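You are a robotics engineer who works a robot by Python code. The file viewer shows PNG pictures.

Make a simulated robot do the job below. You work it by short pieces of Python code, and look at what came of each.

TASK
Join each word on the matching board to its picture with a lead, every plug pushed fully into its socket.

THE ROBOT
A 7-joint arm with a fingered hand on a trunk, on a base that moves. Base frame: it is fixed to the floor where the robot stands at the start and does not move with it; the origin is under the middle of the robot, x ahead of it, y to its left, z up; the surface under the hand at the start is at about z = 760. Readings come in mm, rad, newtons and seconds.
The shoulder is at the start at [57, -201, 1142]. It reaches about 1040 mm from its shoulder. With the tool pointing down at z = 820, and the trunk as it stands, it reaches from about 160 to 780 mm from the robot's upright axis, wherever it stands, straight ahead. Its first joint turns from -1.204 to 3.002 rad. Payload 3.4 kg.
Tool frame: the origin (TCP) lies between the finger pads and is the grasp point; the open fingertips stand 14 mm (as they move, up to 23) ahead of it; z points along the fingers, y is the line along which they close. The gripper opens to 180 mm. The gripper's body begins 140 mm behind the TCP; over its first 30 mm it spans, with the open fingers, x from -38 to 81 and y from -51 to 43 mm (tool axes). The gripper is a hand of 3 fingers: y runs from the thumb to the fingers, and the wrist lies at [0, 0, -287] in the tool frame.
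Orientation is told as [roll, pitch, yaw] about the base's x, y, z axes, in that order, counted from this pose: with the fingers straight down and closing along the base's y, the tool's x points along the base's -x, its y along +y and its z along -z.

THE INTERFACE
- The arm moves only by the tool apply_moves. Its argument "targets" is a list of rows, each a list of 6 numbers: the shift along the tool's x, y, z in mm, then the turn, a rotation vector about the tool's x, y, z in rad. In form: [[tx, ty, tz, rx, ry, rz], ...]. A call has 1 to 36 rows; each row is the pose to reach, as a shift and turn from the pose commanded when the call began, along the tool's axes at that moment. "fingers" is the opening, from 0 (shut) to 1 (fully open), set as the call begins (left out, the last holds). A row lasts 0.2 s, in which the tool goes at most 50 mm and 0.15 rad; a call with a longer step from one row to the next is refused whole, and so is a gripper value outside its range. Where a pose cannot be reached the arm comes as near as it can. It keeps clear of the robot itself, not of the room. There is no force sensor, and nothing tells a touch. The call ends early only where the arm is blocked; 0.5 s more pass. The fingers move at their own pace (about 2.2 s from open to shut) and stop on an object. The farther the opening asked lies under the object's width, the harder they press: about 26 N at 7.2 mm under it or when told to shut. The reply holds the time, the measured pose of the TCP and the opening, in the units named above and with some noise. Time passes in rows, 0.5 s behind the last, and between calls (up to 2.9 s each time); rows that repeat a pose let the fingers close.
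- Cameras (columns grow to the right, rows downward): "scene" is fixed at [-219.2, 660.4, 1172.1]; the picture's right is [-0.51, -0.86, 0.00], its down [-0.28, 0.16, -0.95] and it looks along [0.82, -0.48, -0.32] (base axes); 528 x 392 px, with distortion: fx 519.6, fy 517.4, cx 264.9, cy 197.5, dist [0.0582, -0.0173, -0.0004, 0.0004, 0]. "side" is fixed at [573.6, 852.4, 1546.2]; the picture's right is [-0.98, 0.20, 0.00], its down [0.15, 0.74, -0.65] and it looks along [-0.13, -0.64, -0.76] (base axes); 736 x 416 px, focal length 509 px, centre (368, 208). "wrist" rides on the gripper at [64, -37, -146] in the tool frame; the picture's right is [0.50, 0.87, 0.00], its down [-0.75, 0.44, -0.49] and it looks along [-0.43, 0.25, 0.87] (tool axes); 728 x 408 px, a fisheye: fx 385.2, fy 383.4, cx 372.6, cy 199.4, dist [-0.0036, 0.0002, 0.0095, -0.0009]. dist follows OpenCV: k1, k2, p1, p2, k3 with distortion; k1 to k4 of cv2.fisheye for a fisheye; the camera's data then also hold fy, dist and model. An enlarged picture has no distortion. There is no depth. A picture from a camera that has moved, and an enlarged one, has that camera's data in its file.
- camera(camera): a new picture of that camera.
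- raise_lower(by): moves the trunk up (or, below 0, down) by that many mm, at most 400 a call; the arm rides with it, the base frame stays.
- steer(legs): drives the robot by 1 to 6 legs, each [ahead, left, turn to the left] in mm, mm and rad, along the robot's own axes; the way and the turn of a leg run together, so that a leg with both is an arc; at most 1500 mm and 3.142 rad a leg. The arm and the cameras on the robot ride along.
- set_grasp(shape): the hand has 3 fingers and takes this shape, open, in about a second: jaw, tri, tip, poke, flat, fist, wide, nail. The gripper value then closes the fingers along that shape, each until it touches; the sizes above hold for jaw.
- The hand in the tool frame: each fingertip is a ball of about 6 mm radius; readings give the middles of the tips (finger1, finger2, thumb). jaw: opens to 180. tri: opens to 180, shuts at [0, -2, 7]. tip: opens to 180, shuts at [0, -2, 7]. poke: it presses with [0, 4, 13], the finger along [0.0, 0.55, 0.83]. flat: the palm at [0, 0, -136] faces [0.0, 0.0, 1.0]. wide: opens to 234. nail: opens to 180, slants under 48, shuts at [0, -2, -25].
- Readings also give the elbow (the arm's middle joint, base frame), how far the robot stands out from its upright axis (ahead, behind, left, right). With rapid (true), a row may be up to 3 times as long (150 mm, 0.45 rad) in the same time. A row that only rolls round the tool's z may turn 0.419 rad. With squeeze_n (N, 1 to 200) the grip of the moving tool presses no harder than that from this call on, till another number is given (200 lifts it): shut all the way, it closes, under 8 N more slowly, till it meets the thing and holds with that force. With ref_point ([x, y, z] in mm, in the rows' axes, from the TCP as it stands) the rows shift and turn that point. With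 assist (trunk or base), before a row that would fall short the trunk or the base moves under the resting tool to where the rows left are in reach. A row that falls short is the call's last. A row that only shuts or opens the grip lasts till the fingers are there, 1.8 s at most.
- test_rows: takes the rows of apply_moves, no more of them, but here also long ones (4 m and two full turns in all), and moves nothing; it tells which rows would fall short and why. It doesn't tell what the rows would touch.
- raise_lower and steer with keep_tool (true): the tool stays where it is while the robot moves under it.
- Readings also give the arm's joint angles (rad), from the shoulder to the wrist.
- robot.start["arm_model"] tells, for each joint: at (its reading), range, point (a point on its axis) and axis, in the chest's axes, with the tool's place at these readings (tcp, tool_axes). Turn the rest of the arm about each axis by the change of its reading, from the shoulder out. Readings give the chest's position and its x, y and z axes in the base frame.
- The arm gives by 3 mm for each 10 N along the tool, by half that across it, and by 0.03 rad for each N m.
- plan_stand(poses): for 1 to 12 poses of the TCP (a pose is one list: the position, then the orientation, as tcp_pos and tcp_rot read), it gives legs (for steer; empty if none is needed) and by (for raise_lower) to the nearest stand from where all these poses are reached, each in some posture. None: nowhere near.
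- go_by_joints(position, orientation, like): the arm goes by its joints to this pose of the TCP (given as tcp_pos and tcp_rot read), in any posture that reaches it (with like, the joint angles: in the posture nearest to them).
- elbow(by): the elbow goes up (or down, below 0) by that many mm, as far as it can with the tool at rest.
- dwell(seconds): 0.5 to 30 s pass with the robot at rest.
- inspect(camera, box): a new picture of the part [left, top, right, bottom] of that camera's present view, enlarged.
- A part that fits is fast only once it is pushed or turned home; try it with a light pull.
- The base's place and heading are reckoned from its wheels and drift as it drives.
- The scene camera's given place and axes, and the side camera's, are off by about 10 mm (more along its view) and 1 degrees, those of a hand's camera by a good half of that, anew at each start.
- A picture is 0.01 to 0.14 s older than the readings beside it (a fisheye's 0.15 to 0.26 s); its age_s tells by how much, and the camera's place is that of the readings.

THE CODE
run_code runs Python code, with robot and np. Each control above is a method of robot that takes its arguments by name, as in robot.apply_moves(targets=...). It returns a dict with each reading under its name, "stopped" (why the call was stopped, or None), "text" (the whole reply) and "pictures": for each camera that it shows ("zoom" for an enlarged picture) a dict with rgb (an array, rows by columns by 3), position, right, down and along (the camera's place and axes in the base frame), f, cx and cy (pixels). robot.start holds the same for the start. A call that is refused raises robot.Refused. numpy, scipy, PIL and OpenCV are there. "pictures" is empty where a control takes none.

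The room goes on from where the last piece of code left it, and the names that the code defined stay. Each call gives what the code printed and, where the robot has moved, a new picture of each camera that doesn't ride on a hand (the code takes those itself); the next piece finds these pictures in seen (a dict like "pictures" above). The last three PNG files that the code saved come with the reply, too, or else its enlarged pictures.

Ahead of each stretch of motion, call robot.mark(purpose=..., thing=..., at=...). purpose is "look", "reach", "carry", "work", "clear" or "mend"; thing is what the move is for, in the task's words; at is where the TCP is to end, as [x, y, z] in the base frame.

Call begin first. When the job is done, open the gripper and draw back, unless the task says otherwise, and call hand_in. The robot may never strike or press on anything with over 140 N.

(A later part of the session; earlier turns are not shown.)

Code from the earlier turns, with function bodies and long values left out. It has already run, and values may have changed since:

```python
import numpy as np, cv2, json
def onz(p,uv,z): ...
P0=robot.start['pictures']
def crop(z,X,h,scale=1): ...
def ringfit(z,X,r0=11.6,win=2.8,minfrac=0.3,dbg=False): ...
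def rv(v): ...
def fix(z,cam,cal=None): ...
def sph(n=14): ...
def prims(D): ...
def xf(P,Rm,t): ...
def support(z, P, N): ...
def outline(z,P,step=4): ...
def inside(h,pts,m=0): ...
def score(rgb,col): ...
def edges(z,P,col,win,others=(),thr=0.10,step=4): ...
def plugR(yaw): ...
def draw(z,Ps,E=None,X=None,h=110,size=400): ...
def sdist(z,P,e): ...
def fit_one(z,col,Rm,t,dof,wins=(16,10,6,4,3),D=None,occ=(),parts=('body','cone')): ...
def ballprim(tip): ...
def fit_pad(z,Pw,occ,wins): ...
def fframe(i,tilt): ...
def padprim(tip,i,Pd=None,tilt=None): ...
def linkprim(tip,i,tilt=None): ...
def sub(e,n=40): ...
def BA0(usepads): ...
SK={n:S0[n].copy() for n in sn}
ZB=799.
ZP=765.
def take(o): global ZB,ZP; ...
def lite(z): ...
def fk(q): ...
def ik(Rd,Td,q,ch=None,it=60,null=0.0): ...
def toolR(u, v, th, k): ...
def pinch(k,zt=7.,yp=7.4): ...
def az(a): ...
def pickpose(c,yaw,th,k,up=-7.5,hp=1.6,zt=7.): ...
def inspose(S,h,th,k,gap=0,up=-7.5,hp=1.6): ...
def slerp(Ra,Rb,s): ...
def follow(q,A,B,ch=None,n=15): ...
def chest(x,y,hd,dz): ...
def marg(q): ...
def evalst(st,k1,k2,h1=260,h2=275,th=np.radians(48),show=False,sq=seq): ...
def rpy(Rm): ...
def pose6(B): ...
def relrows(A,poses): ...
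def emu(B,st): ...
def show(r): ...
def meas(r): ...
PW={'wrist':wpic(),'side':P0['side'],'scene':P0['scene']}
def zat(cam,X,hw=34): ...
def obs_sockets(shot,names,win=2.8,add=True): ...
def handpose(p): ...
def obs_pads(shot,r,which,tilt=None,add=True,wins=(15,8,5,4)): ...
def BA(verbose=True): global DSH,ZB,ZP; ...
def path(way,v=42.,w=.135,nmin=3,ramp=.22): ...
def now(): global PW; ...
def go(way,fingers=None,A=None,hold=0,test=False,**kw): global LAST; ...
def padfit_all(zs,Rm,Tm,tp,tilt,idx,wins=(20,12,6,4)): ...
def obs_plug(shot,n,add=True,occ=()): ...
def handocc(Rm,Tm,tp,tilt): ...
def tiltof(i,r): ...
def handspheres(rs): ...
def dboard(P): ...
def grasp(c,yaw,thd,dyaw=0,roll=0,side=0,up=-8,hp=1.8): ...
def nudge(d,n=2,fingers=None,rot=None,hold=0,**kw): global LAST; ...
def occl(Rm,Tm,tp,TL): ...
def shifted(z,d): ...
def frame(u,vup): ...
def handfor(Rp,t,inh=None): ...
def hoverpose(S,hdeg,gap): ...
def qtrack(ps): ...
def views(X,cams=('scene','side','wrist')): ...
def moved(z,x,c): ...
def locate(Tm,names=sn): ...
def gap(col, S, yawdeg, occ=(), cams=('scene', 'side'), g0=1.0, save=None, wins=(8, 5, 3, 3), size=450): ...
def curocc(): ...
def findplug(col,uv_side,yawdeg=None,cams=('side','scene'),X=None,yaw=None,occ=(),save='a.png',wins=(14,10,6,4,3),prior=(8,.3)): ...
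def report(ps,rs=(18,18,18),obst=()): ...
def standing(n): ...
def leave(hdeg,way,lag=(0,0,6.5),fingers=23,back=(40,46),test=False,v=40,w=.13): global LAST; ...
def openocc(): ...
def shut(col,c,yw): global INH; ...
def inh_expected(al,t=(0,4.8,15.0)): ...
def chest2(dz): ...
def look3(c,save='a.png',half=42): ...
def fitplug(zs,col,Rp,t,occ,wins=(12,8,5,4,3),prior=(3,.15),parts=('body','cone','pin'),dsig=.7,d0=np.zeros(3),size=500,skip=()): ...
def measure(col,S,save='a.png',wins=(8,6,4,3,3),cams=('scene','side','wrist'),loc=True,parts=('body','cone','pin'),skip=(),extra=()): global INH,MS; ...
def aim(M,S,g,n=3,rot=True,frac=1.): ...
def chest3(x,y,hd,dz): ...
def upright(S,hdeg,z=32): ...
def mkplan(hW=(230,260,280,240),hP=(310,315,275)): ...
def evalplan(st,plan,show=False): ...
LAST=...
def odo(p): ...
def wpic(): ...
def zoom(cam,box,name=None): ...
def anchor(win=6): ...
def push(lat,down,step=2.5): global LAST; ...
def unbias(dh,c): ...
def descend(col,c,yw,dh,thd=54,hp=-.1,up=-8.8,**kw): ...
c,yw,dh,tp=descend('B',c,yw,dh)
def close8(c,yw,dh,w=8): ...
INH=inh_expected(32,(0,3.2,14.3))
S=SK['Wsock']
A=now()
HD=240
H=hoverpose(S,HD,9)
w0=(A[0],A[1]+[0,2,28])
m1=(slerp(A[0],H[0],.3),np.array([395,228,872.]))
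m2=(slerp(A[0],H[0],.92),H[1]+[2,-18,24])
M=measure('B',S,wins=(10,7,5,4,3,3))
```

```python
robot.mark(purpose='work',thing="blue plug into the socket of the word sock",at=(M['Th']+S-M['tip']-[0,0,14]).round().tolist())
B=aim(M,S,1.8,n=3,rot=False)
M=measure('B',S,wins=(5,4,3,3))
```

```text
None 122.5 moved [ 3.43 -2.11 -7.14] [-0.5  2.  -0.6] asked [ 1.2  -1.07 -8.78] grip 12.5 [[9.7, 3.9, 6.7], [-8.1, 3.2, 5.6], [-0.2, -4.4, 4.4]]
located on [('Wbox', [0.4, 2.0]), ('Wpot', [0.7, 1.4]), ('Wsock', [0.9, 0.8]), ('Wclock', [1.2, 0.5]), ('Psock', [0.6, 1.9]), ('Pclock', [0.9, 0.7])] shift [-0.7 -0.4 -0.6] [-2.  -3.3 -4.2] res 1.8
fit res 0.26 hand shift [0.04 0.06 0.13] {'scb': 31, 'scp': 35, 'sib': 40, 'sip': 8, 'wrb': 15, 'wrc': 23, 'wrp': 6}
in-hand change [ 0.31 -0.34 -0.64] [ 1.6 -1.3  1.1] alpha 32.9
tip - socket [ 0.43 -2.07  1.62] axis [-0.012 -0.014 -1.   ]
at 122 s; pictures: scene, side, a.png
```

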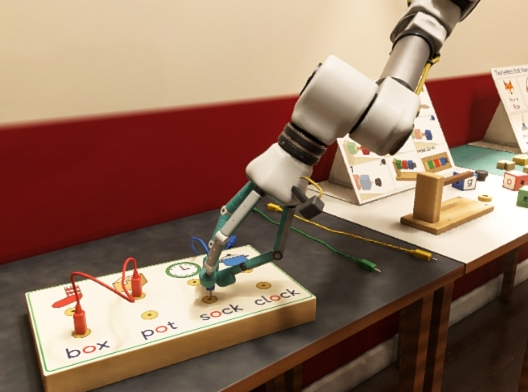

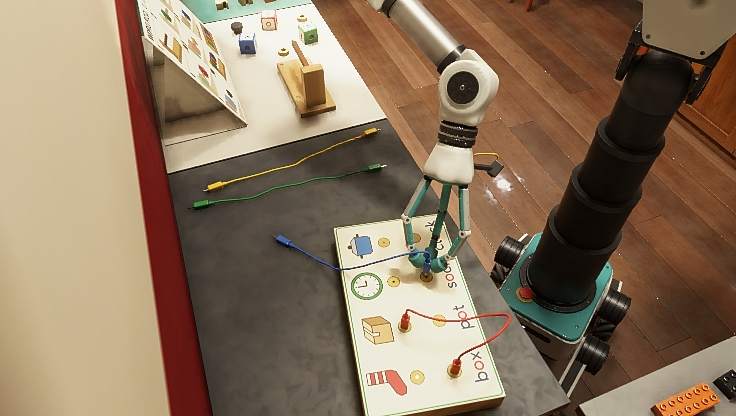

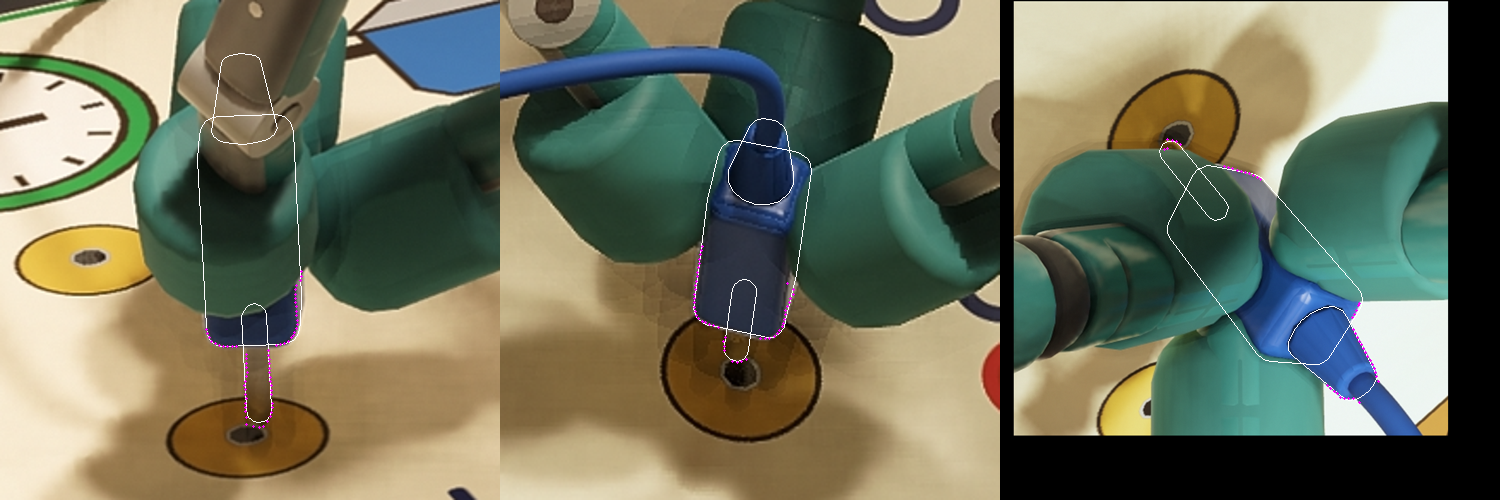

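```python
B=nudge([-.4,1.9,-.6],n=1)
M=measure('B',S,wins=(5,4,3,3))
```

```text
None 123.3 moved [ 1.03  2.24 -0.81] [-0.7 -0.3 -1.7] asked [-0.4  1.9 -0.6] grip 12.3 [[9.7, 3.9, 6.7], [-8.7, 3.8, 6.2], [-0.2, -4.4, 4.4]]
located on [('Wbox', [1.1, 1.5]), ('Wpot', [1.3, 1.2]), ('Wsock', [1.4, 1.0]), ('Wclock', [1.6, 1.0]), ('Psock', [1.1, 1.3]), ('Pclock', [1.2, 0.9])] shift [-1.5  -0.89 -0.12] [-1.5 -2.6 -2.5] res 1.5
fit res 0.26 hand shift [0.08 0.15 0.19] {'scb': 29, 'scp': 31, 'sib': 40, 'sip': 10, 'wrb': 17, 'wrc': 24, 'wrp': 5}
in-hand change [-0.05  0.31 -0.09] [ 0.4 -0.1  0.5] alpha 33.2
tip - socket [ 0.66 -0.18  1.6 ] axis [-0.019 -0.017 -1.   ]
at 123 s; pictures: scene, side, a.png
```

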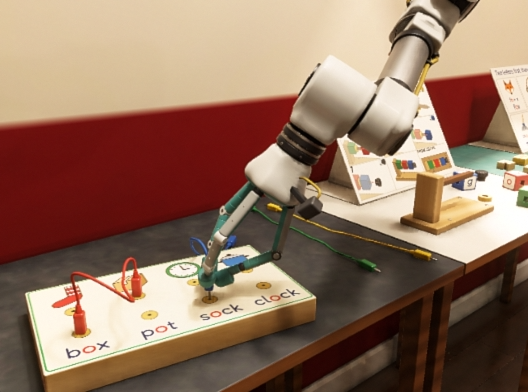

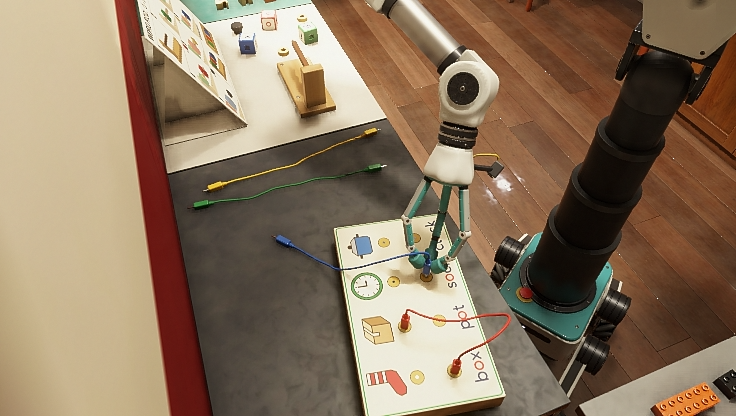

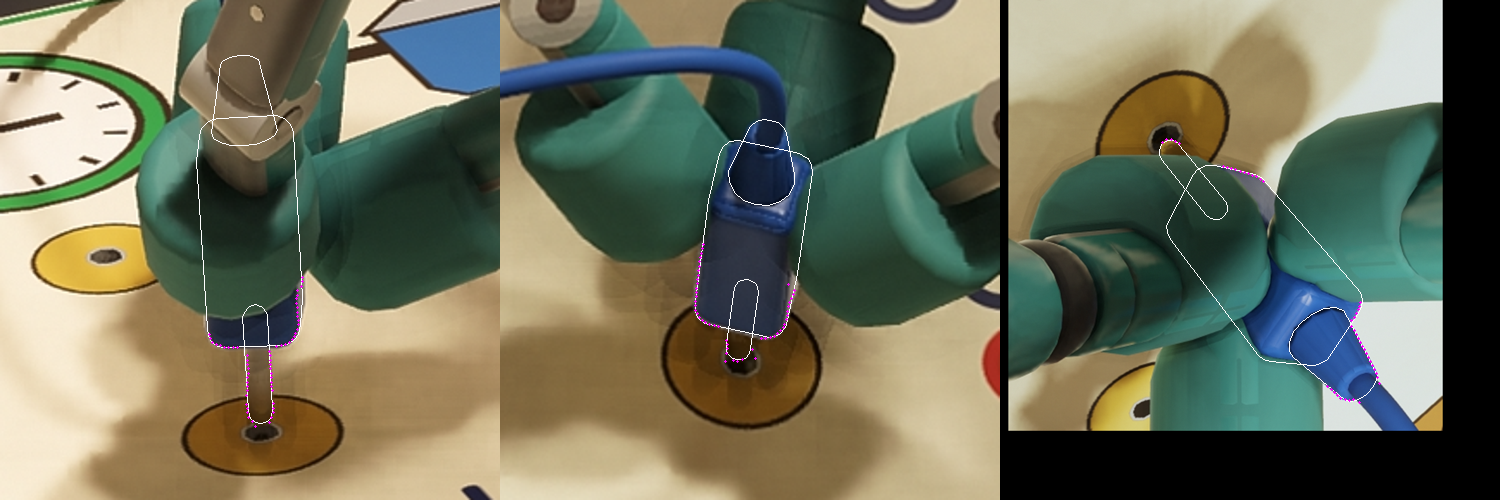

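```python
def home(col,S,hd,extra=4.6):
    global LAG
    M=measure(col,S,wins=(8,5,4,3,3),parts=('body','cone'))
    e=M['tip']-S
    if e[2]>-3.5 or np.hypot(*e[:2])>1.3 or M['Rp'][2,0]>-.997: print('NOT entered as expected'); return False
    hh=az(np.radians(hd)); nudge(-.8*hh*np.array([1,1,0])-[0,0,14+e[2]+extra],n=5)
    return gap(col,S,hd,curocc(),save='b.png',g0=.8,wins=(5,4,3,3))[0]
push([-.55,.1],8.8)
home('B',S,HD)
```

```text
None 124.9 moved [-3.04 -0.68 -7.1 ] asked [-0.55  0.1  -8.8 ] grip 12.3 [[9.7, 3.9, 6.7], [-8.7, 3.8, 6.2], [-0.6, -4.0, 3.9]]
located on [('Wbox', [-1.3, -1.2]), ('Wpot', [-1.1, -0.8]), ('Wsock', [-1.1, -0.6]), ('Psock', [-1.6, -1.2]), ('Pclock', [-1.6, -0.7])] shift [0.57 0.36 0.48] [-1.  -2.3 -1.2] res 0.9
fit res 0.23 hand shift [0.06 0.14 0.12] {'scb': 26, 'sib': 40, 'wrb': 19, 'wrc': 24}
in-hand change [ 0.08  0.27 -0.77] [-1.4 -1.9 -0.3] alpha 31.8
tip - socket [ 0.75  0.58 -4.13] axis [ 0.023 -0.008 -1.   ]
None 126.5 moved [ -0.72   0.89 -10.31] [ 3.9 -3.2  0.7] asked [  0.4    0.69 -14.47] grip 13.1 [[8.8, 5.0, 5.6], [-10.5, 5.1, 6.4], [1.3, -3.2, 4.1]]
gap 0.69 yaw 242.0 lean [-3.5 -0.8] [0.39 0.29] res 0.36 {'scb': 34, 'sib': 67}
at 127 s; pictures: scene, side, a.png, b.png
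```

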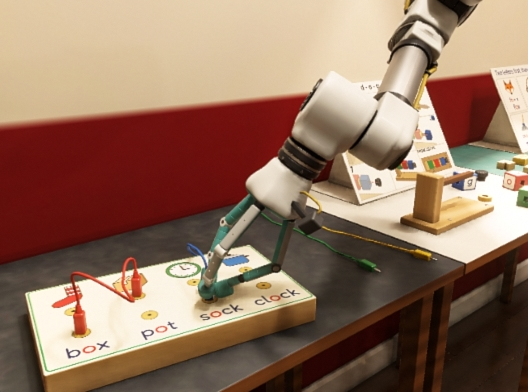

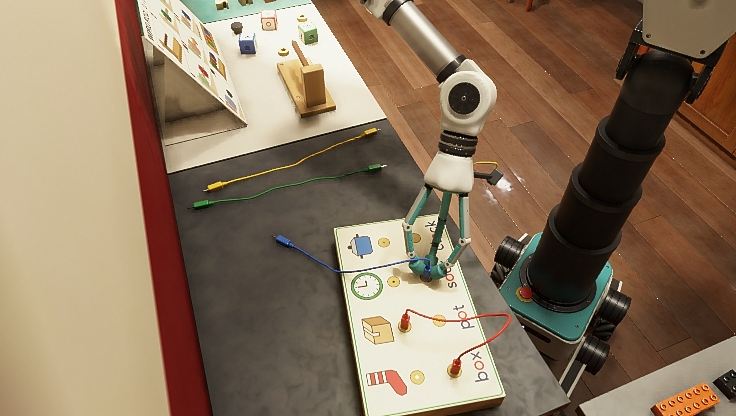

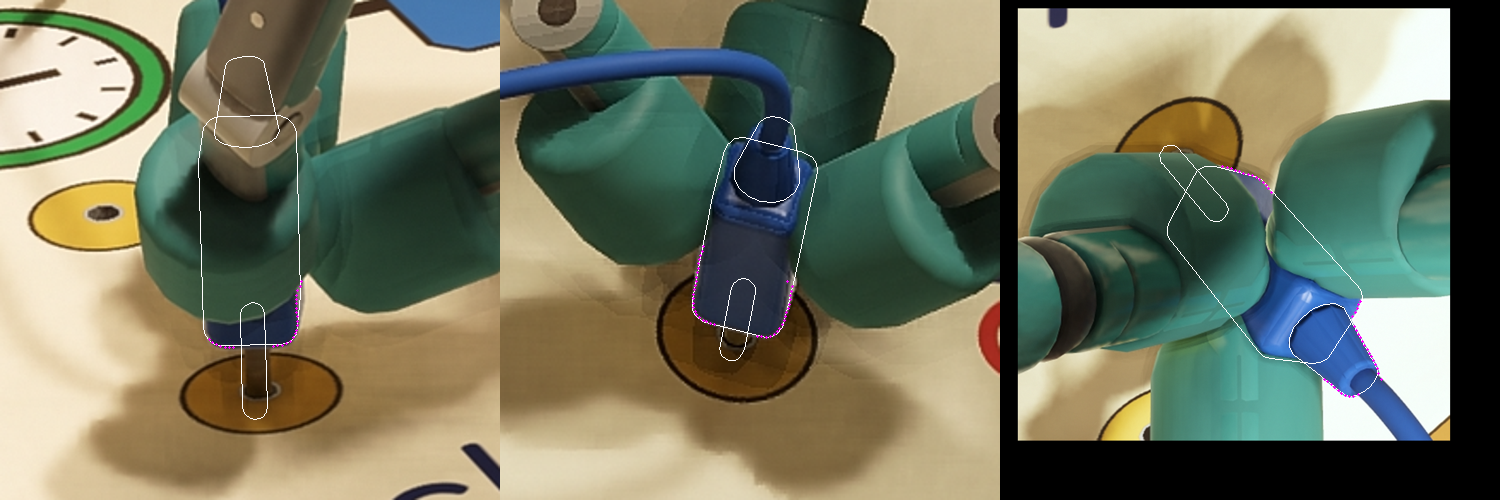

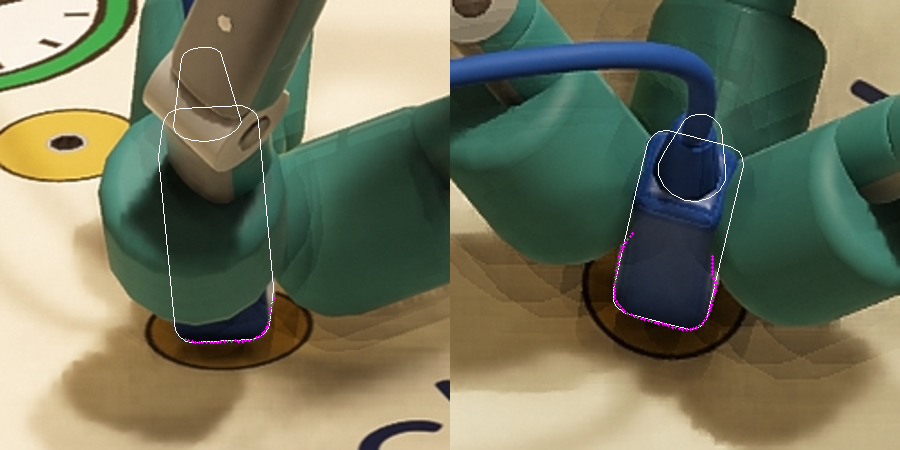

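```python
B=nudge([0,-1.2,-1.6],n=1)
gap('B',S,242,curocc(),save='b.png',g0=.5,wins=(4,3,3))
sdf=fix(P0['side'],'side'); e_=onz(sdf,[(275,236),(295,246)],ZP); d=e_[0]-e_[1]
c,yw,_=findplug('B',(285,241),np.degrees(np.arctan2(d[1],d[0])),cams=('side',))
```

```text
None 127.4 moved [-0.84  0.51 -0.92] [ 1.2 -1.   0.8] asked [ 0.  -1.2 -1.6] grip 13.2 [[8.8, 5.0, 5.6], [-10.5, 5.1, 6.4], [-0.9, -2.1, 3.2]]
gap 0.55 yaw 243.0 lean [-2.  -0.1] [0.32 0.28] res 0.37 {'scb': 25, 'sib': 61}
plug [615.8 241.7 766.7] yaw -42.2 hand shift [0. 0. 0.] res 0.19 {'sib': 96, 'sip': 29, 'sic': 25}
at 127 s; pictures: scene, side, b.png, a.png
```

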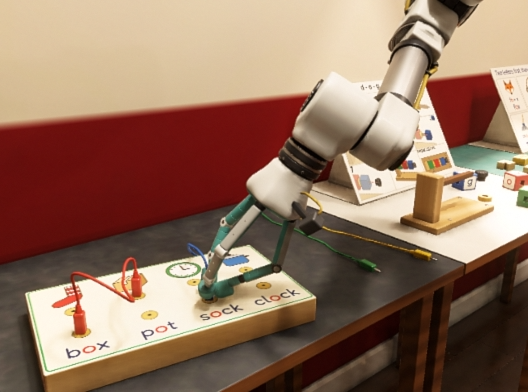

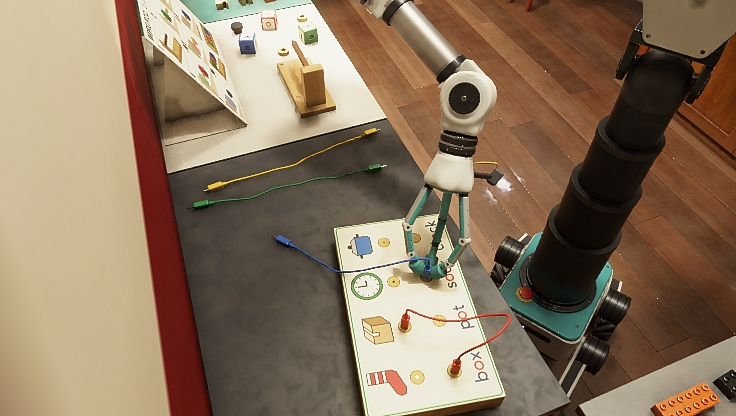

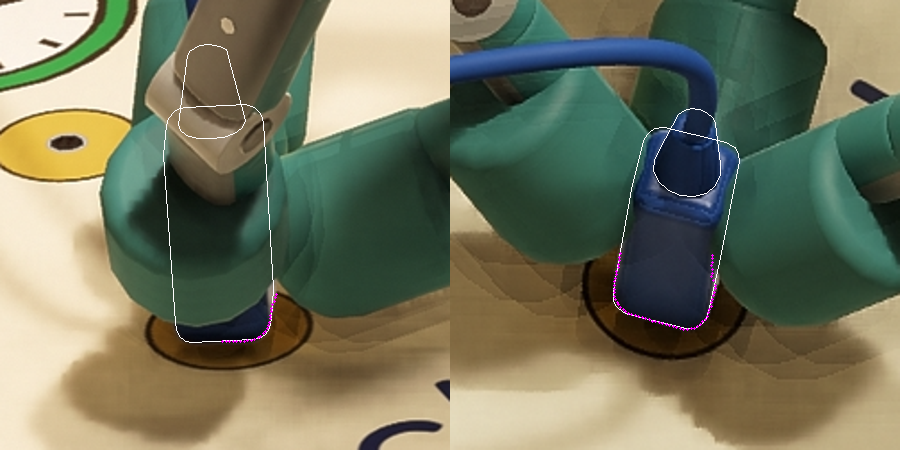

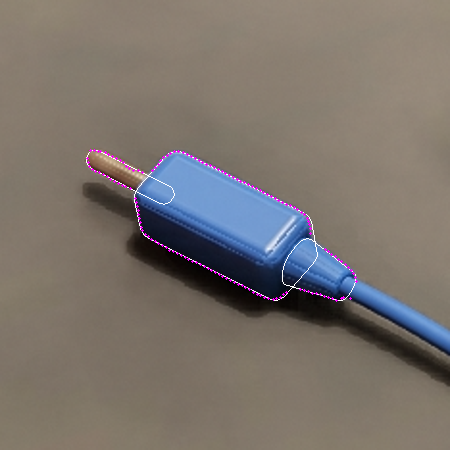

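```python
for thd in (44,47,50,54):
    s_=''
    for dy in (0,-4,-8):
        for rl in (0,3):
            G=grasp(c,yw,thd,dyaw=dy,roll=rl,hp=.3,up=-8); s_+=f' | {dy},{rl}: {dboard(xf(handspheres((17.5,17.5,17.5)),*G)).min():.1f} {dboard(xf(handspheres((11,11,4)),*G)).min():.1f}'
    print(thd,s_)
```

```text
44  | 0,0: -1.5 0.3 | 0,3: 1.5 3.2 | -4,0: -1.2 0.7 | -4,3: 1.9 3.7 | -8,0: -0.7 1.4 | -8,3: 2.4 4.4
47  | 0,0: -5.6 -3.7 | 0,3: -2.6 -0.9 | -4,0: -5.3 -3.2 | -4,3: -2.2 -0.3 | -8,0: -4.6 -2.3 | -8,3: -1.5 0.6
50  | 0,0: -9.7 -7.5 | 0,3: -6.8 -4.9 | -4,0: -9.0 -6.6 | -4,3: -6.3 -4.1 | -8,0: -7.7 -5.3 | -8,3: -5.3 -2.9
54  | 0,0: -10.0 -9.4 | 0,3: -10.0 -8.4 | -4,0: -10.0 -8.4 | -4,3: -9.4 -7.3 | -8,0: -9.1 -6.9 | -8,3: -7.9 -5.7
at 127 s; pictures: none, as the robot has not moved
```

```python
for thd in (40,42,44,46,48,51,54):
    s_=''
    for dy in (-20,-15,-10,0,5,10,15,20):
        G=grasp(c,yw,thd,dyaw=dy,roll=1.5,hp=.3,up=-8); s_+=f' | {dy}: {dboard(xf(handspheres((17.5,17.5,17.5)),*G)).min():5.1f}'
    print(thd,s_)
print(onz(fix(zoom('side',[300,205,380,250],'a.png'),'side'),[(315,200)],ZB))
```

```text
40  | -20:   9.4 | -15:   7.6 | -10:   6.5 | 0:   5.4 | 5:   7.5 | 10:  12.2 | 15:  18.2 | 20:  24.8
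42  | -20:   7.1 | -15:   5.2 | -10:   3.9 | 0:   2.7 | 5:   4.7 | 10:   9.8 | 15:  16.1 | 20:  23.1
44  | -20:   4.9 | -15:   2.7 | -10:   1.3 | 0:   0.0 | 5:   1.9 | 10:   7.5 | 15:  14.3 | 20:  21.5
46  | -20:   2.9 | -15:   0.4 | -10:  -1.3 | 0:  -2.7 | 5:  -0.7 | 10:   5.5 | 15:  12.7 | 20:  19.6
48  | -20:   1.1 | -15:  -1.7 | -10:  -3.7 | 0:  -5.5 | 5:  -3.2 | 10:   3.8 | 15:  10.9 | 20:  17.7
51  | -20:  -0.7 | -15:  -4.0 | -10:  -6.6 | 0:  -9.6 | 5:  -5.7 | 10:   1.1 | 15:   8.1 | 20:  14.3
54  | -20:  -1.6 | -15:  -4.9 | -10:  -7.6 | 0: -10.0 | 5:  -6.5 | 10:  -1.9 | 15:   4.1 | 20:  11.2
[[517.155 251.808 800.094]]
at 127 s; pictures: a.png
```

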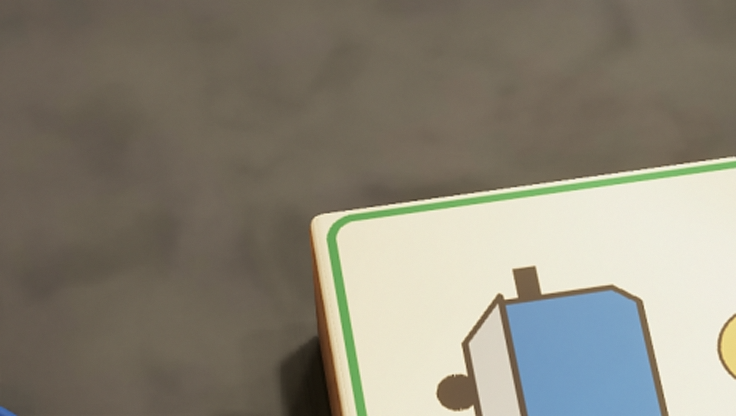

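```python
KW=dict(thd=49,dyaw=11,roll=1.5)
G=grasp(c,yw,hp=.3,up=-8.8,**KW); pre=(G[0],G[1]+[0,0,22]-2*az(yw)); A=now()
m1=(slerp(A[0],G[0],.35),np.array([450,310,918.])); m2=(slerp(A[0],G[0],.9),pre[1]+[-28,14,58])
ps=leave(240,[m1,m2,pre],lag=(0,0,6.3),test=True); qtrack(ps+[G])
print([int(dboard(xf(handspheres((18,18,18)),*p)).min()) for p in ps+[G]])
robot.mark(purpose='reach',thing="blue lead's second plug",at=pre[1].round().tolist())
ps=leave(240,[m1,m2,pre],lag=(0,0,6.3))
gap('B',SK['Wsock'],243,save='b.png',g0=.4,wins=(5,3,3))
c,yw,dh=findplug('B',None,X=c,yaw=yw,cams=('side','scene','wrist'),occ=openocc(),wins=(10,6,4,3))
```

```text
NOT MOVED 22 every row is in reach
fingertips at the last pose, as now bent (base frame): [[605.0, 239.0, 792.0], [616.0, 255.0, 791.0], [613.0, 245.0, 799.0]]
q end [ 1.13  0.77 -2.12  1.67  0.57 -1.57 -0.47] min margin 0.01 elbow [ 447.   85. 1201.] wrist [426. 364. 966.]
[0, 3, 9, 26, 55, 74, 85, 93, 98, 101, 100, 98, 94, 89, 82, 73, 65, 58, 48, 32, 21, 17, 4]
{'stopped': None, 'time': 132.2, 'tcp_pos': [609.6, 247.7, 799.6], 'tcp_rot': [-0.86, 0.037, 1.021], 'grip_width': 23.1, 'fingertips': [[14.5, 9.3, 7.2], [-16.4, 8.8, 7.2], [0.7, -17.4, 6.7]], 'joint angles': [1.213, 0.785, -2.178, 1.74, 0.616, -1.592, -0.445], 'elbow': [452.9, 88.7, 1226.4], 'robot x, y, heading': [-67.4, 233.5, 0.74], 'chest position': [-59.3, 229.2, 1345.4]}
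rows 22 off aim [ 1.73 -1.7  -0.43] [-12.3   2.6  -4.3]
gap 0.61 yaw 246.0 lean [-0.8 -0.5] [0.48 0.34] res 0.52 {'scb': 155, 'scc': 35, 'sib': 136, 'sic': 15}
plug [615.8 241.6 766.7] yaw -42.1 hand shift [-1.2  1.3  3.2] res 0.3 {'sib': 60, 'sip': 30, 'sic': 20, 'scb': 65, 'scc': 3, 'wrb': 64, 'wrp': 28, 'wrc': 28}
at 132 s; pictures: scene, side, b.png, a.png
```

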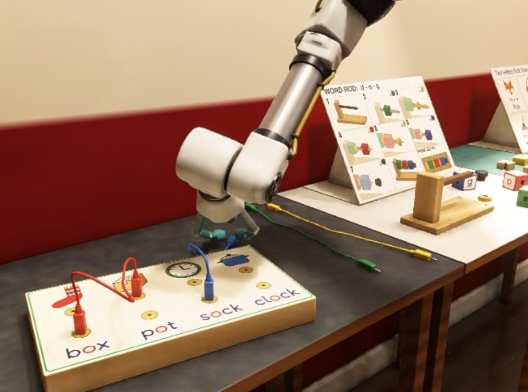

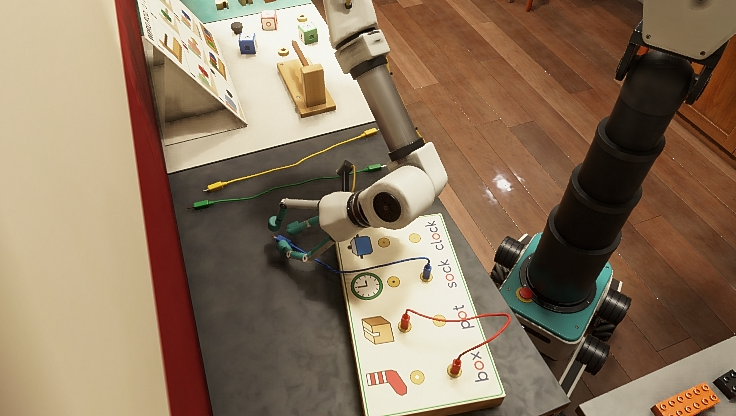

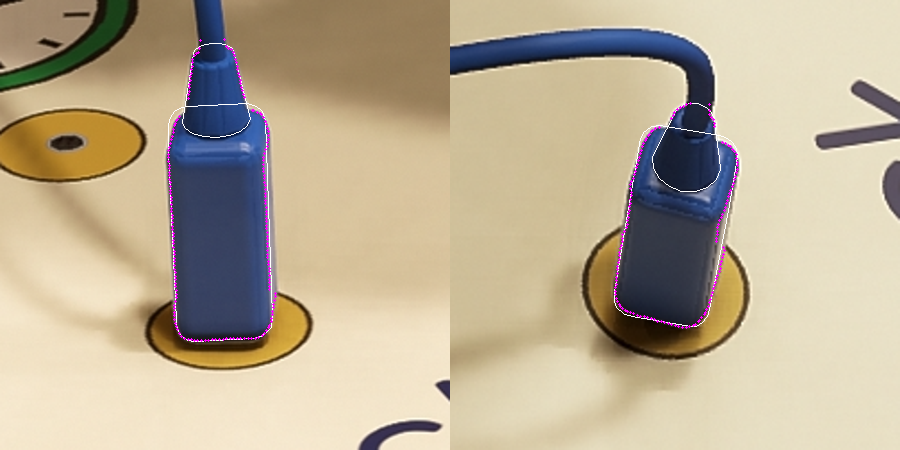

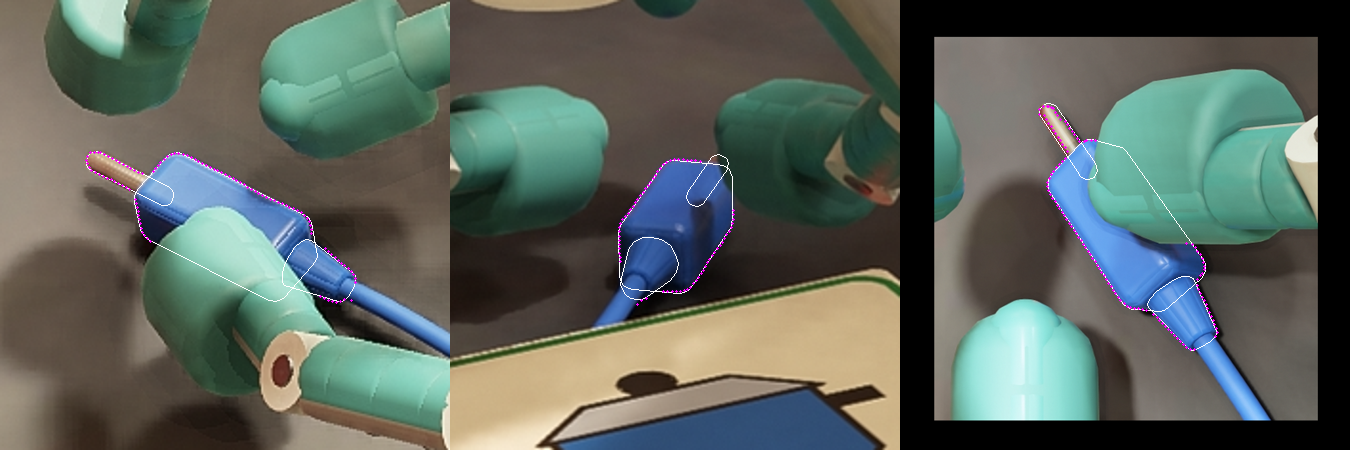

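```python
robot.mark(purpose='reach',thing="blue lead's second plug",at=G[1].round().tolist())
c,yw,dh,tp=descend('B',c,yw,dh,**KW)
```

```text
{'stopped': None, 'time': 133.6, 'tcp_pos': [610.2, 248.1, 779.1], 'tcp_rot': [-0.857, 0.026, 1.032], 'grip_width': 23.1, 'fingertips': [[14.5, 8.1, 7.4], [-15.1, 8.1, 6.9], [0.7, -17.4, 6.7]], 'joint angles': [1.176, 0.764, -2.183, 1.689, 0.59, -1.555, -0.429], 'elbow': [451.4, 97.0, 1213.9], 'robot x, y, heading': [-67.4, 233.5, 0.74], 'chest position': [-59.8, 229.1, 1345.4]}
rows 6 off aim [-0.24  1.86  0.6 ] [-3.2 -2.5  2.6]
plug [615.7 241.6 766.7] yaw -42.5 hand shift [-0.02 -1.33  3.18] res 0.34 {'sib': 49, 'sic': 25, 'scb': 57, 'scp': 5, 'scc': 3, 'wrb': 68, 'wrp': 27, 'wrc': 27}
tips in plug frame
 [[ -5.  -13.9   0.7]
 [-11.3  15.    0.2]
 [  8.    3.4  20. ]]
at 134 s; pictures: scene, side, a.png
```

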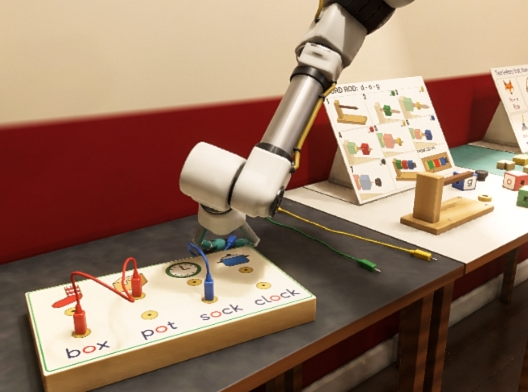

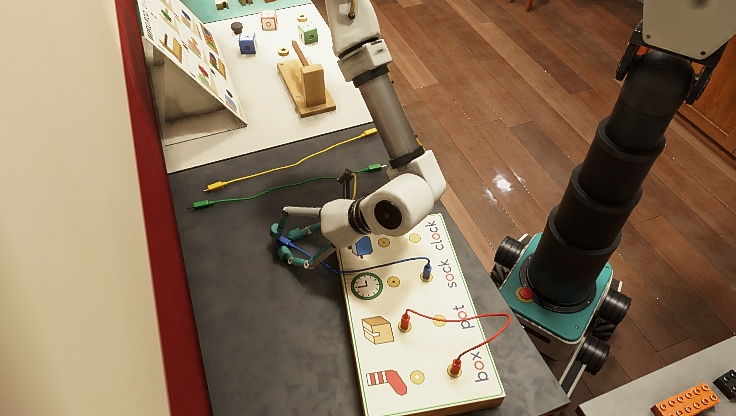

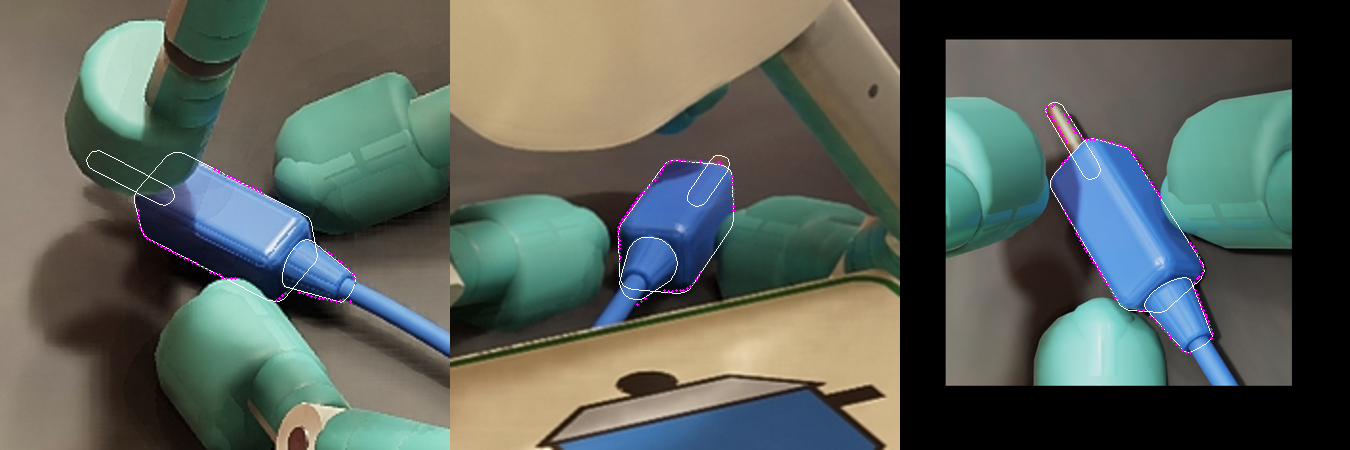

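```python
close8(c,yw,dh,8.5)
import shutil; shutil.copy('a.png','b.png')
A=now(); robot.mark(purpose='carry',thing="blue lead's second plug",at=(A[1]+[-6,14,55]).round().tolist())
ps=go([(A[0],A[1]+[0,1,22]),(A[0],A[1]+[-6,14,55])],v=18)
INH=inh_expected(37,(0,3.5,14.5)); INH=(rv([0,0,0])@INH[0],INH[1])
M=measure('B',None,wins=(12,8,6,4,3,3),loc=False); print(INH)
```

```text
None 135.1 moved [ 1.17 -1.62 -0.25] [ 6.4 -3.8 -0.2] asked [0. 0. 0.] grip 14.2 [[9.9, 3.8, 5.9], [-10.5, 3.2, 6.3], [0.0, -4.2, 2.3]]
[[-2.3 -9.3  4.4]
 [-5.7 10.8  4.2]
 [-1.9  1.1 12.7]]
{'stopped': None, 'time': 136.9, 'tcp_pos': [605.5, 260.5, 831.2], 'tcp_rot': [-0.855, 0.021, 1.033], 'grip_width': 12.5, 'fingertips': [[9.5, 4.8, 5.8], [-10.0, 3.4, 5.6], [0.0, -4.1, 4.2]], 'joint angles': [1.248, 0.812, -2.142, 1.82, 0.616, -1.653, -0.461], 'elbow': [455.6, 86.0, 1238.0], 'robot x, y, heading': [-67.4, 233.5, 0.74], 'chest position': [-59.4, 229.1, 1345.4]}
rows 6 off aim [0.3  1.08 1.07] [1.6 1.4 1.7]
fit res 0.42 hand shift [-0.29 -1.08 -0.17] {'scb': 19, 'sib': 25, 'sic': 22, 'sip': 27, 'wrb': 29, 'wrc': 28, 'wrp': 19}
in-hand change [ 1.1  -1.41 -1.17] [-0.8  3.8  4.1] alpha 36.5
(array([[ 0.096, -0.995,  0.018],
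       [-0.588, -0.071, -0.806],
       [ 0.803,  0.067, -0.592]]), array([ 1.095,  2.094, 13.333]))
at 137 s; pictures: scene, side, b.png, a.png
```

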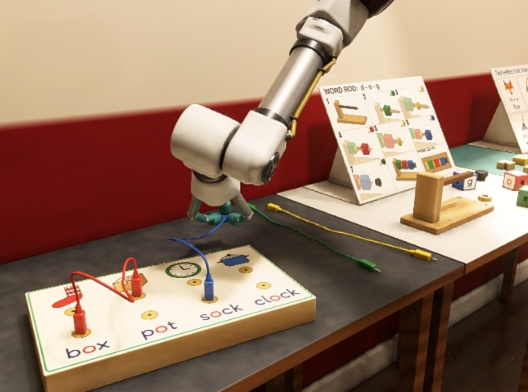

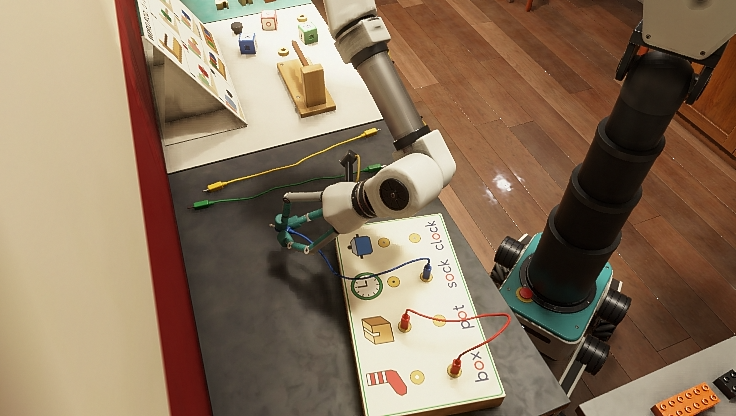

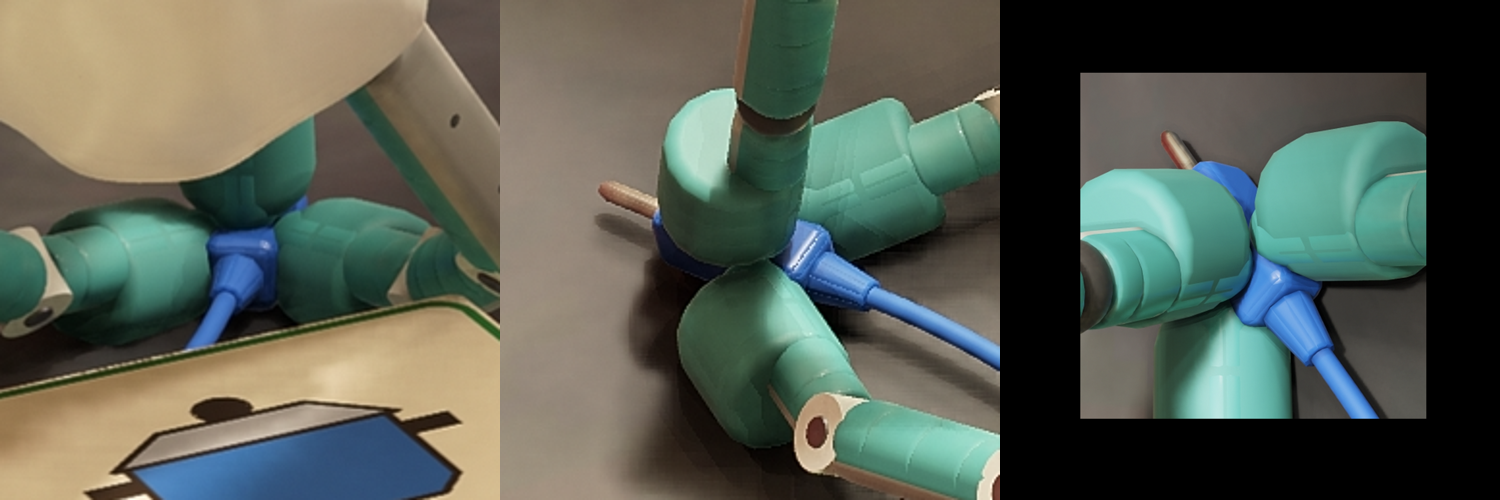

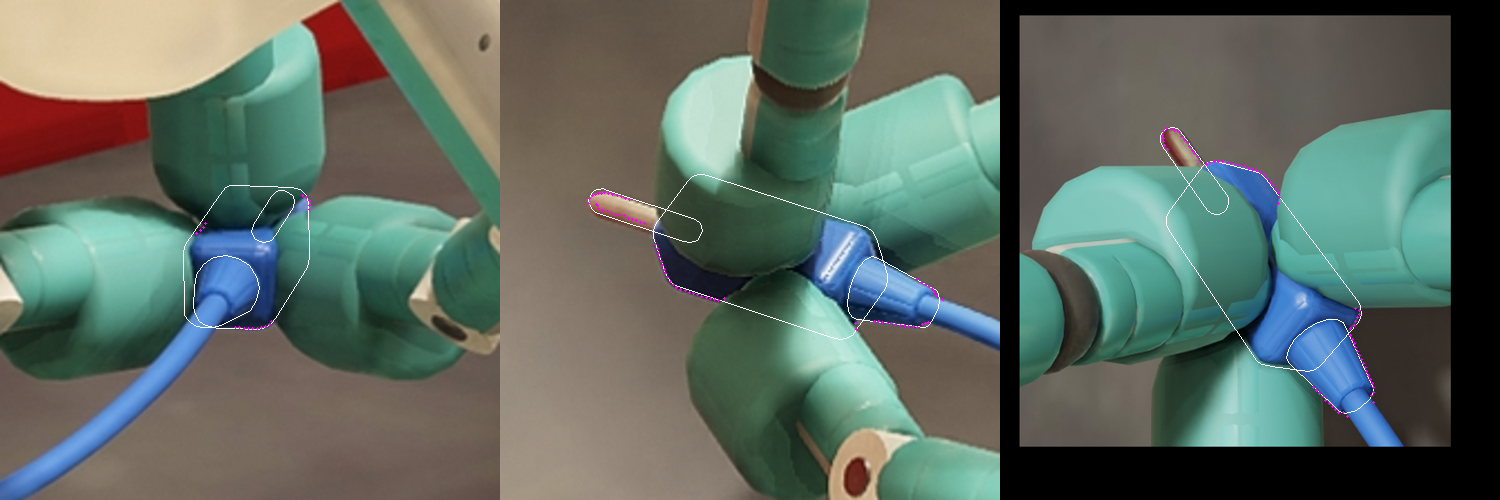

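```python
S=SK['Psock']; HD=325; A=now(); H=hoverpose(S,HD,9)
m1=(slerp(A[0],H[0],.45),np.array([565,410,885.])); m2=(slerp(A[0],H[0],.93),H[1]+[22,-14,26])
ps=path([A,m1,m2,H],v=36,w=.12); qtrack(ps)
ob=np.vstack([standing('Pbox'),[[*(SK['Pbox']+[-15,5,65]),4]],standing('Wbox'),standing('Wsock')])
print([int((np.linalg.norm(h[:,None,:3]-ob[None,:,:3],axis=2)-h[:,3:]).min()) for h in [xf(handspheres((12,12,5)),*p) for p in ps]])
robot.mark(purpose='carry',thing="blue lead's second plug to the sock picture's socket",at=H[1].round().tolist())
ps=go([m1,m2,H],v=36,w=.12); OFF=now()[1]-H[1]
M=measure('B',S,wins=(10,7,5,4,3,3))
```

```text
q end [ 1.1   0.68 -1.41  1.36  1.84 -1.06 -1.38] min margin 0.37 elbow [ 445.  125. 1202.] wrist [ 577.  446. 1078.]
[121, 129, 145, 147, 144, 142, 130, 112, 94, 78, 64, 52, 44, 42, 37, 36]
{'stopped': None, 'time': 140.8, 'tcp_pos': [447.4, 559.3, 848.1], 'tcp_rot': [0.637, -0.095, 0.977], 'grip_width': 11.8, 'fingertips': [[9.5, 4.8, 5.8], [-9.8, 5.2, 6.6], [-0.9, -5.3, 5.1]], 'joint angles': [1.143, 0.7, -1.484, 1.386, 1.892, -1.018, -1.377], 'elbow': [447.5, 125.7, 1213.6], 'robot x, y, heading': [-67.3, 233.5, 0.74], 'chest position': [-58.0, 230.8, 1344.8]}
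rows 16 off aim [-1.45 -0.48 -0.81] [-0.7  6.8  1.5]
located on [('Wbox', [-0.6, -1.9]), ('Psock', [-1.0, -1.8])] shift [1.47 0.97 0.77] [ 0.4  0.7 -0.7] res 0.2
fit res 0.26 hand shift [-0.1   0.08  0.  ] {'scb': 54, 'scc': 19, 'scp': 37, 'sib': 24, 'wrb': 12, 'wrc': 22, 'wrp': 14}
in-hand change [-0.14 -0.09  0.15] [ -3.1   6.5 -11.5] alpha 34.4
tip - socket [-0.76  1.83  8.89] axis [-0.023  0.039 -0.999]
at 141 s; pictures: scene, side, a.png
```

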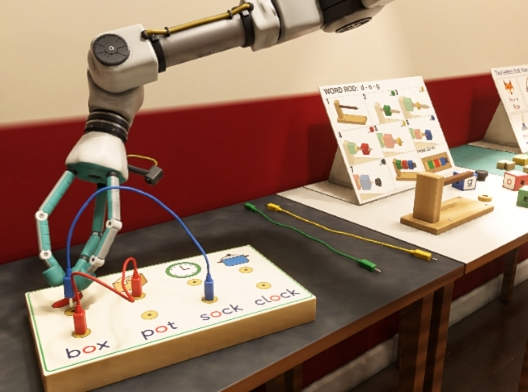

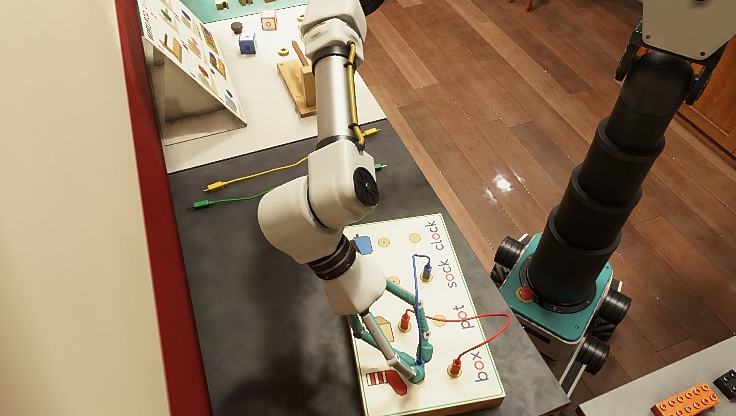

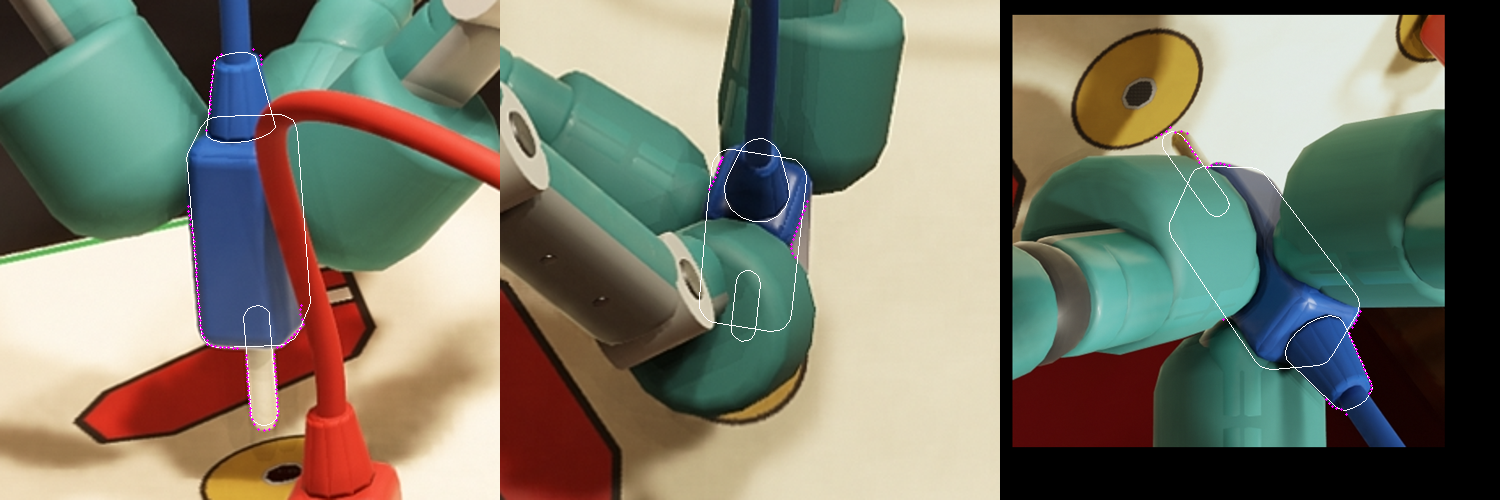

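```python
def score(rgb,col):
    f=rgb.astype(float); r,g,b=f[...,0],f[...,1],f[...,2]; s=f.max(2)+25
    if col=='R': return (r-np.maximum(g,b))/s
    if col=='B': return 1.6*np.minimum((b-r)/s,.09)+.15*(b-r)/s
    if col=='G': return 1.3*np.minimum((g-np.maximum(r,b))/s,.16)+.15*(g-np.maximum(r,b))/s
    if col=='Y': return (np.minimum(r,g)-b)/s
    if col=='T': return (g-r)/s
INH=(np.array([[0.096,-0.995,0.018],[-0.588,-0.071,-0.806],[0.803,0.067,-0.592]]),np.array([1.0,2.1,13.4])); u_,_,vt=np.linalg.svd(INH[0]); INH=(u_@vt,INH[1])
def cordocc(pts,r=3): return np.array([[*p,r] for p in pts])
ex=[cordocc([SK['Wbox']+[0,0,20],SK['Wbox']+[0,0,62]],4)]
M=measure('B',S,wins=(7,5,4,3,3),extra=ex)
```

```text
located on [('Wbox', [-0.6, -1.9]), ('Psock', [-1.0, -1.8])] shift [1.47 0.97 0.77] [ 0.4  0.7 -0.7] res 0.2
fit res 0.29 hand shift [-0.05  0.01 -0.06] {'scb': 42, 'scc': 15, 'scp': 37, 'sib': 21, 'wrb': 24, 'wrc': 21, 'wrp': 16}
in-hand change [-0.16 -0.04  0.22] [-2.3  5.2 -9.5] alpha 35.1
tip - socket [-0.49  1.72  8.76] axis [-0.015  0.031 -0.999]
at 141 s; pictures: a.png
```

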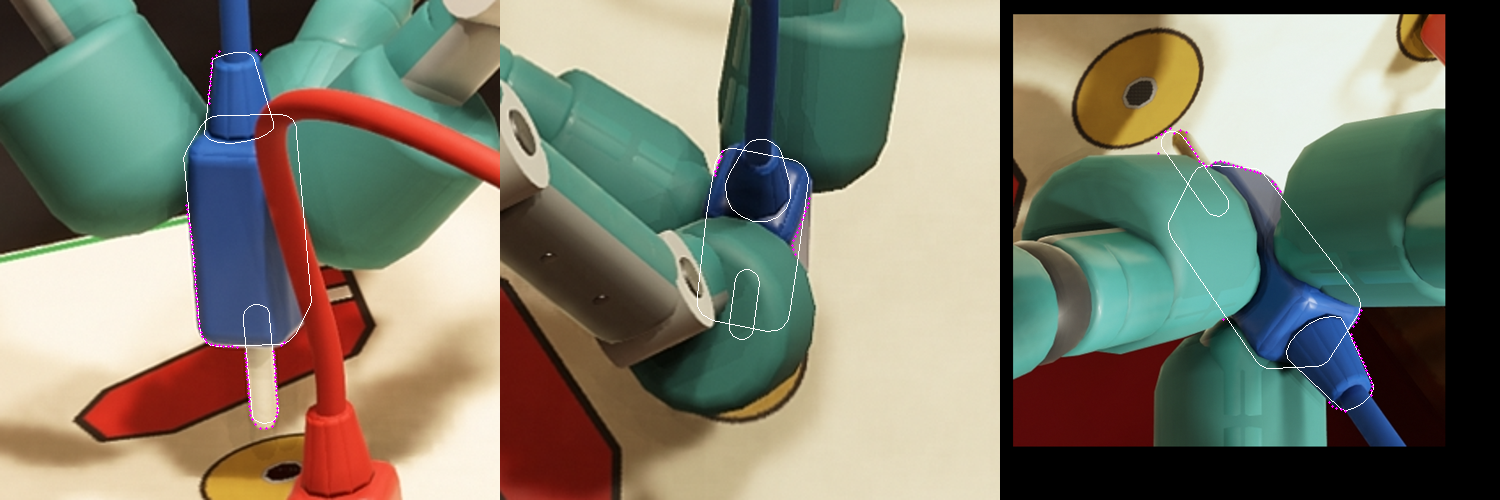

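```python
M=measure('B',S,wins=(7,5,4,3,3),extra=ex,skip=('sib',)); print(INH)
```

```text
located on [('Wbox', [-0.6, -1.9]), ('Psock', [-1.0, -1.8])] shift [1.47 0.97 0.77] [ 0.4  0.7 -0.7] res 0.2
fit res 0.27 hand shift [-0.06  0.01 -0.08] {'scb': 43, 'scc': 15, 'scp': 37, 'wrb': 24, 'wrc': 21, 'wrp': 14}
in-hand change [ 0.04  0.04 -0.05] [-0.4 -0.6  0.9] alpha 34.6
tip - socket [-0.73  1.77  8.81] axis [-0.022  0.035 -0.999]
(array([[ 0.075, -0.986, -0.15 ],
       [-0.563,  0.082, -0.822],
       [ 0.823,  0.146, -0.549]]), array([ 0.881,  2.103, 13.567]))
at 141 s; pictures: a.png
```

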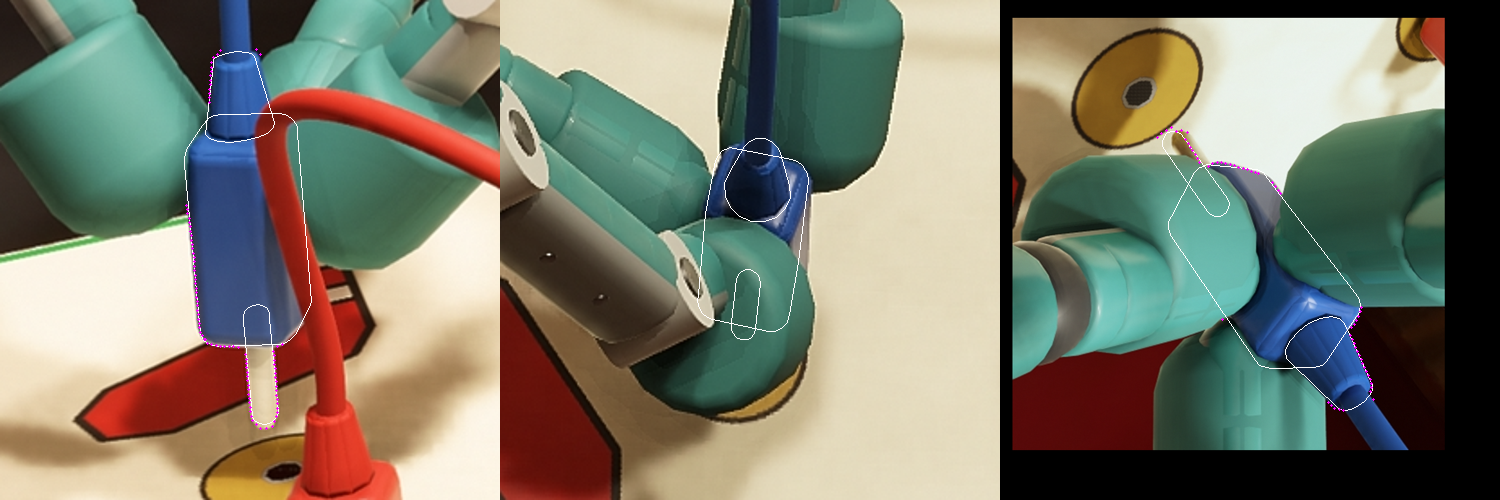

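```python
import inspect as _i
M=measure('B',S,extra=ex,skip=('sib',)); print(LAST['time'],LAST['grip_width'])
```

```text
located on [('Wbox', [-0.6, -1.9]), ('Psock', [-1.0, -1.8])] shift [1.47 0.97 0.77] [ 0.4  0.7 -0.7] res 0.2
fit res 0.27 hand shift [-0.06  0.01 -0.08] {'scb': 43, 'scc': 15, 'scp': 37, 'wrb': 24, 'wrc': 21, 'wrp': 14}
in-hand change [ 0. -0.  0.] [ 0. -0.  0.] alpha 34.6
tip - socket [-0.73  1.77  8.81] axis [-0.022  0.035 -0.999]
140.8 11.8
at 141 s; pictures: a.png
```

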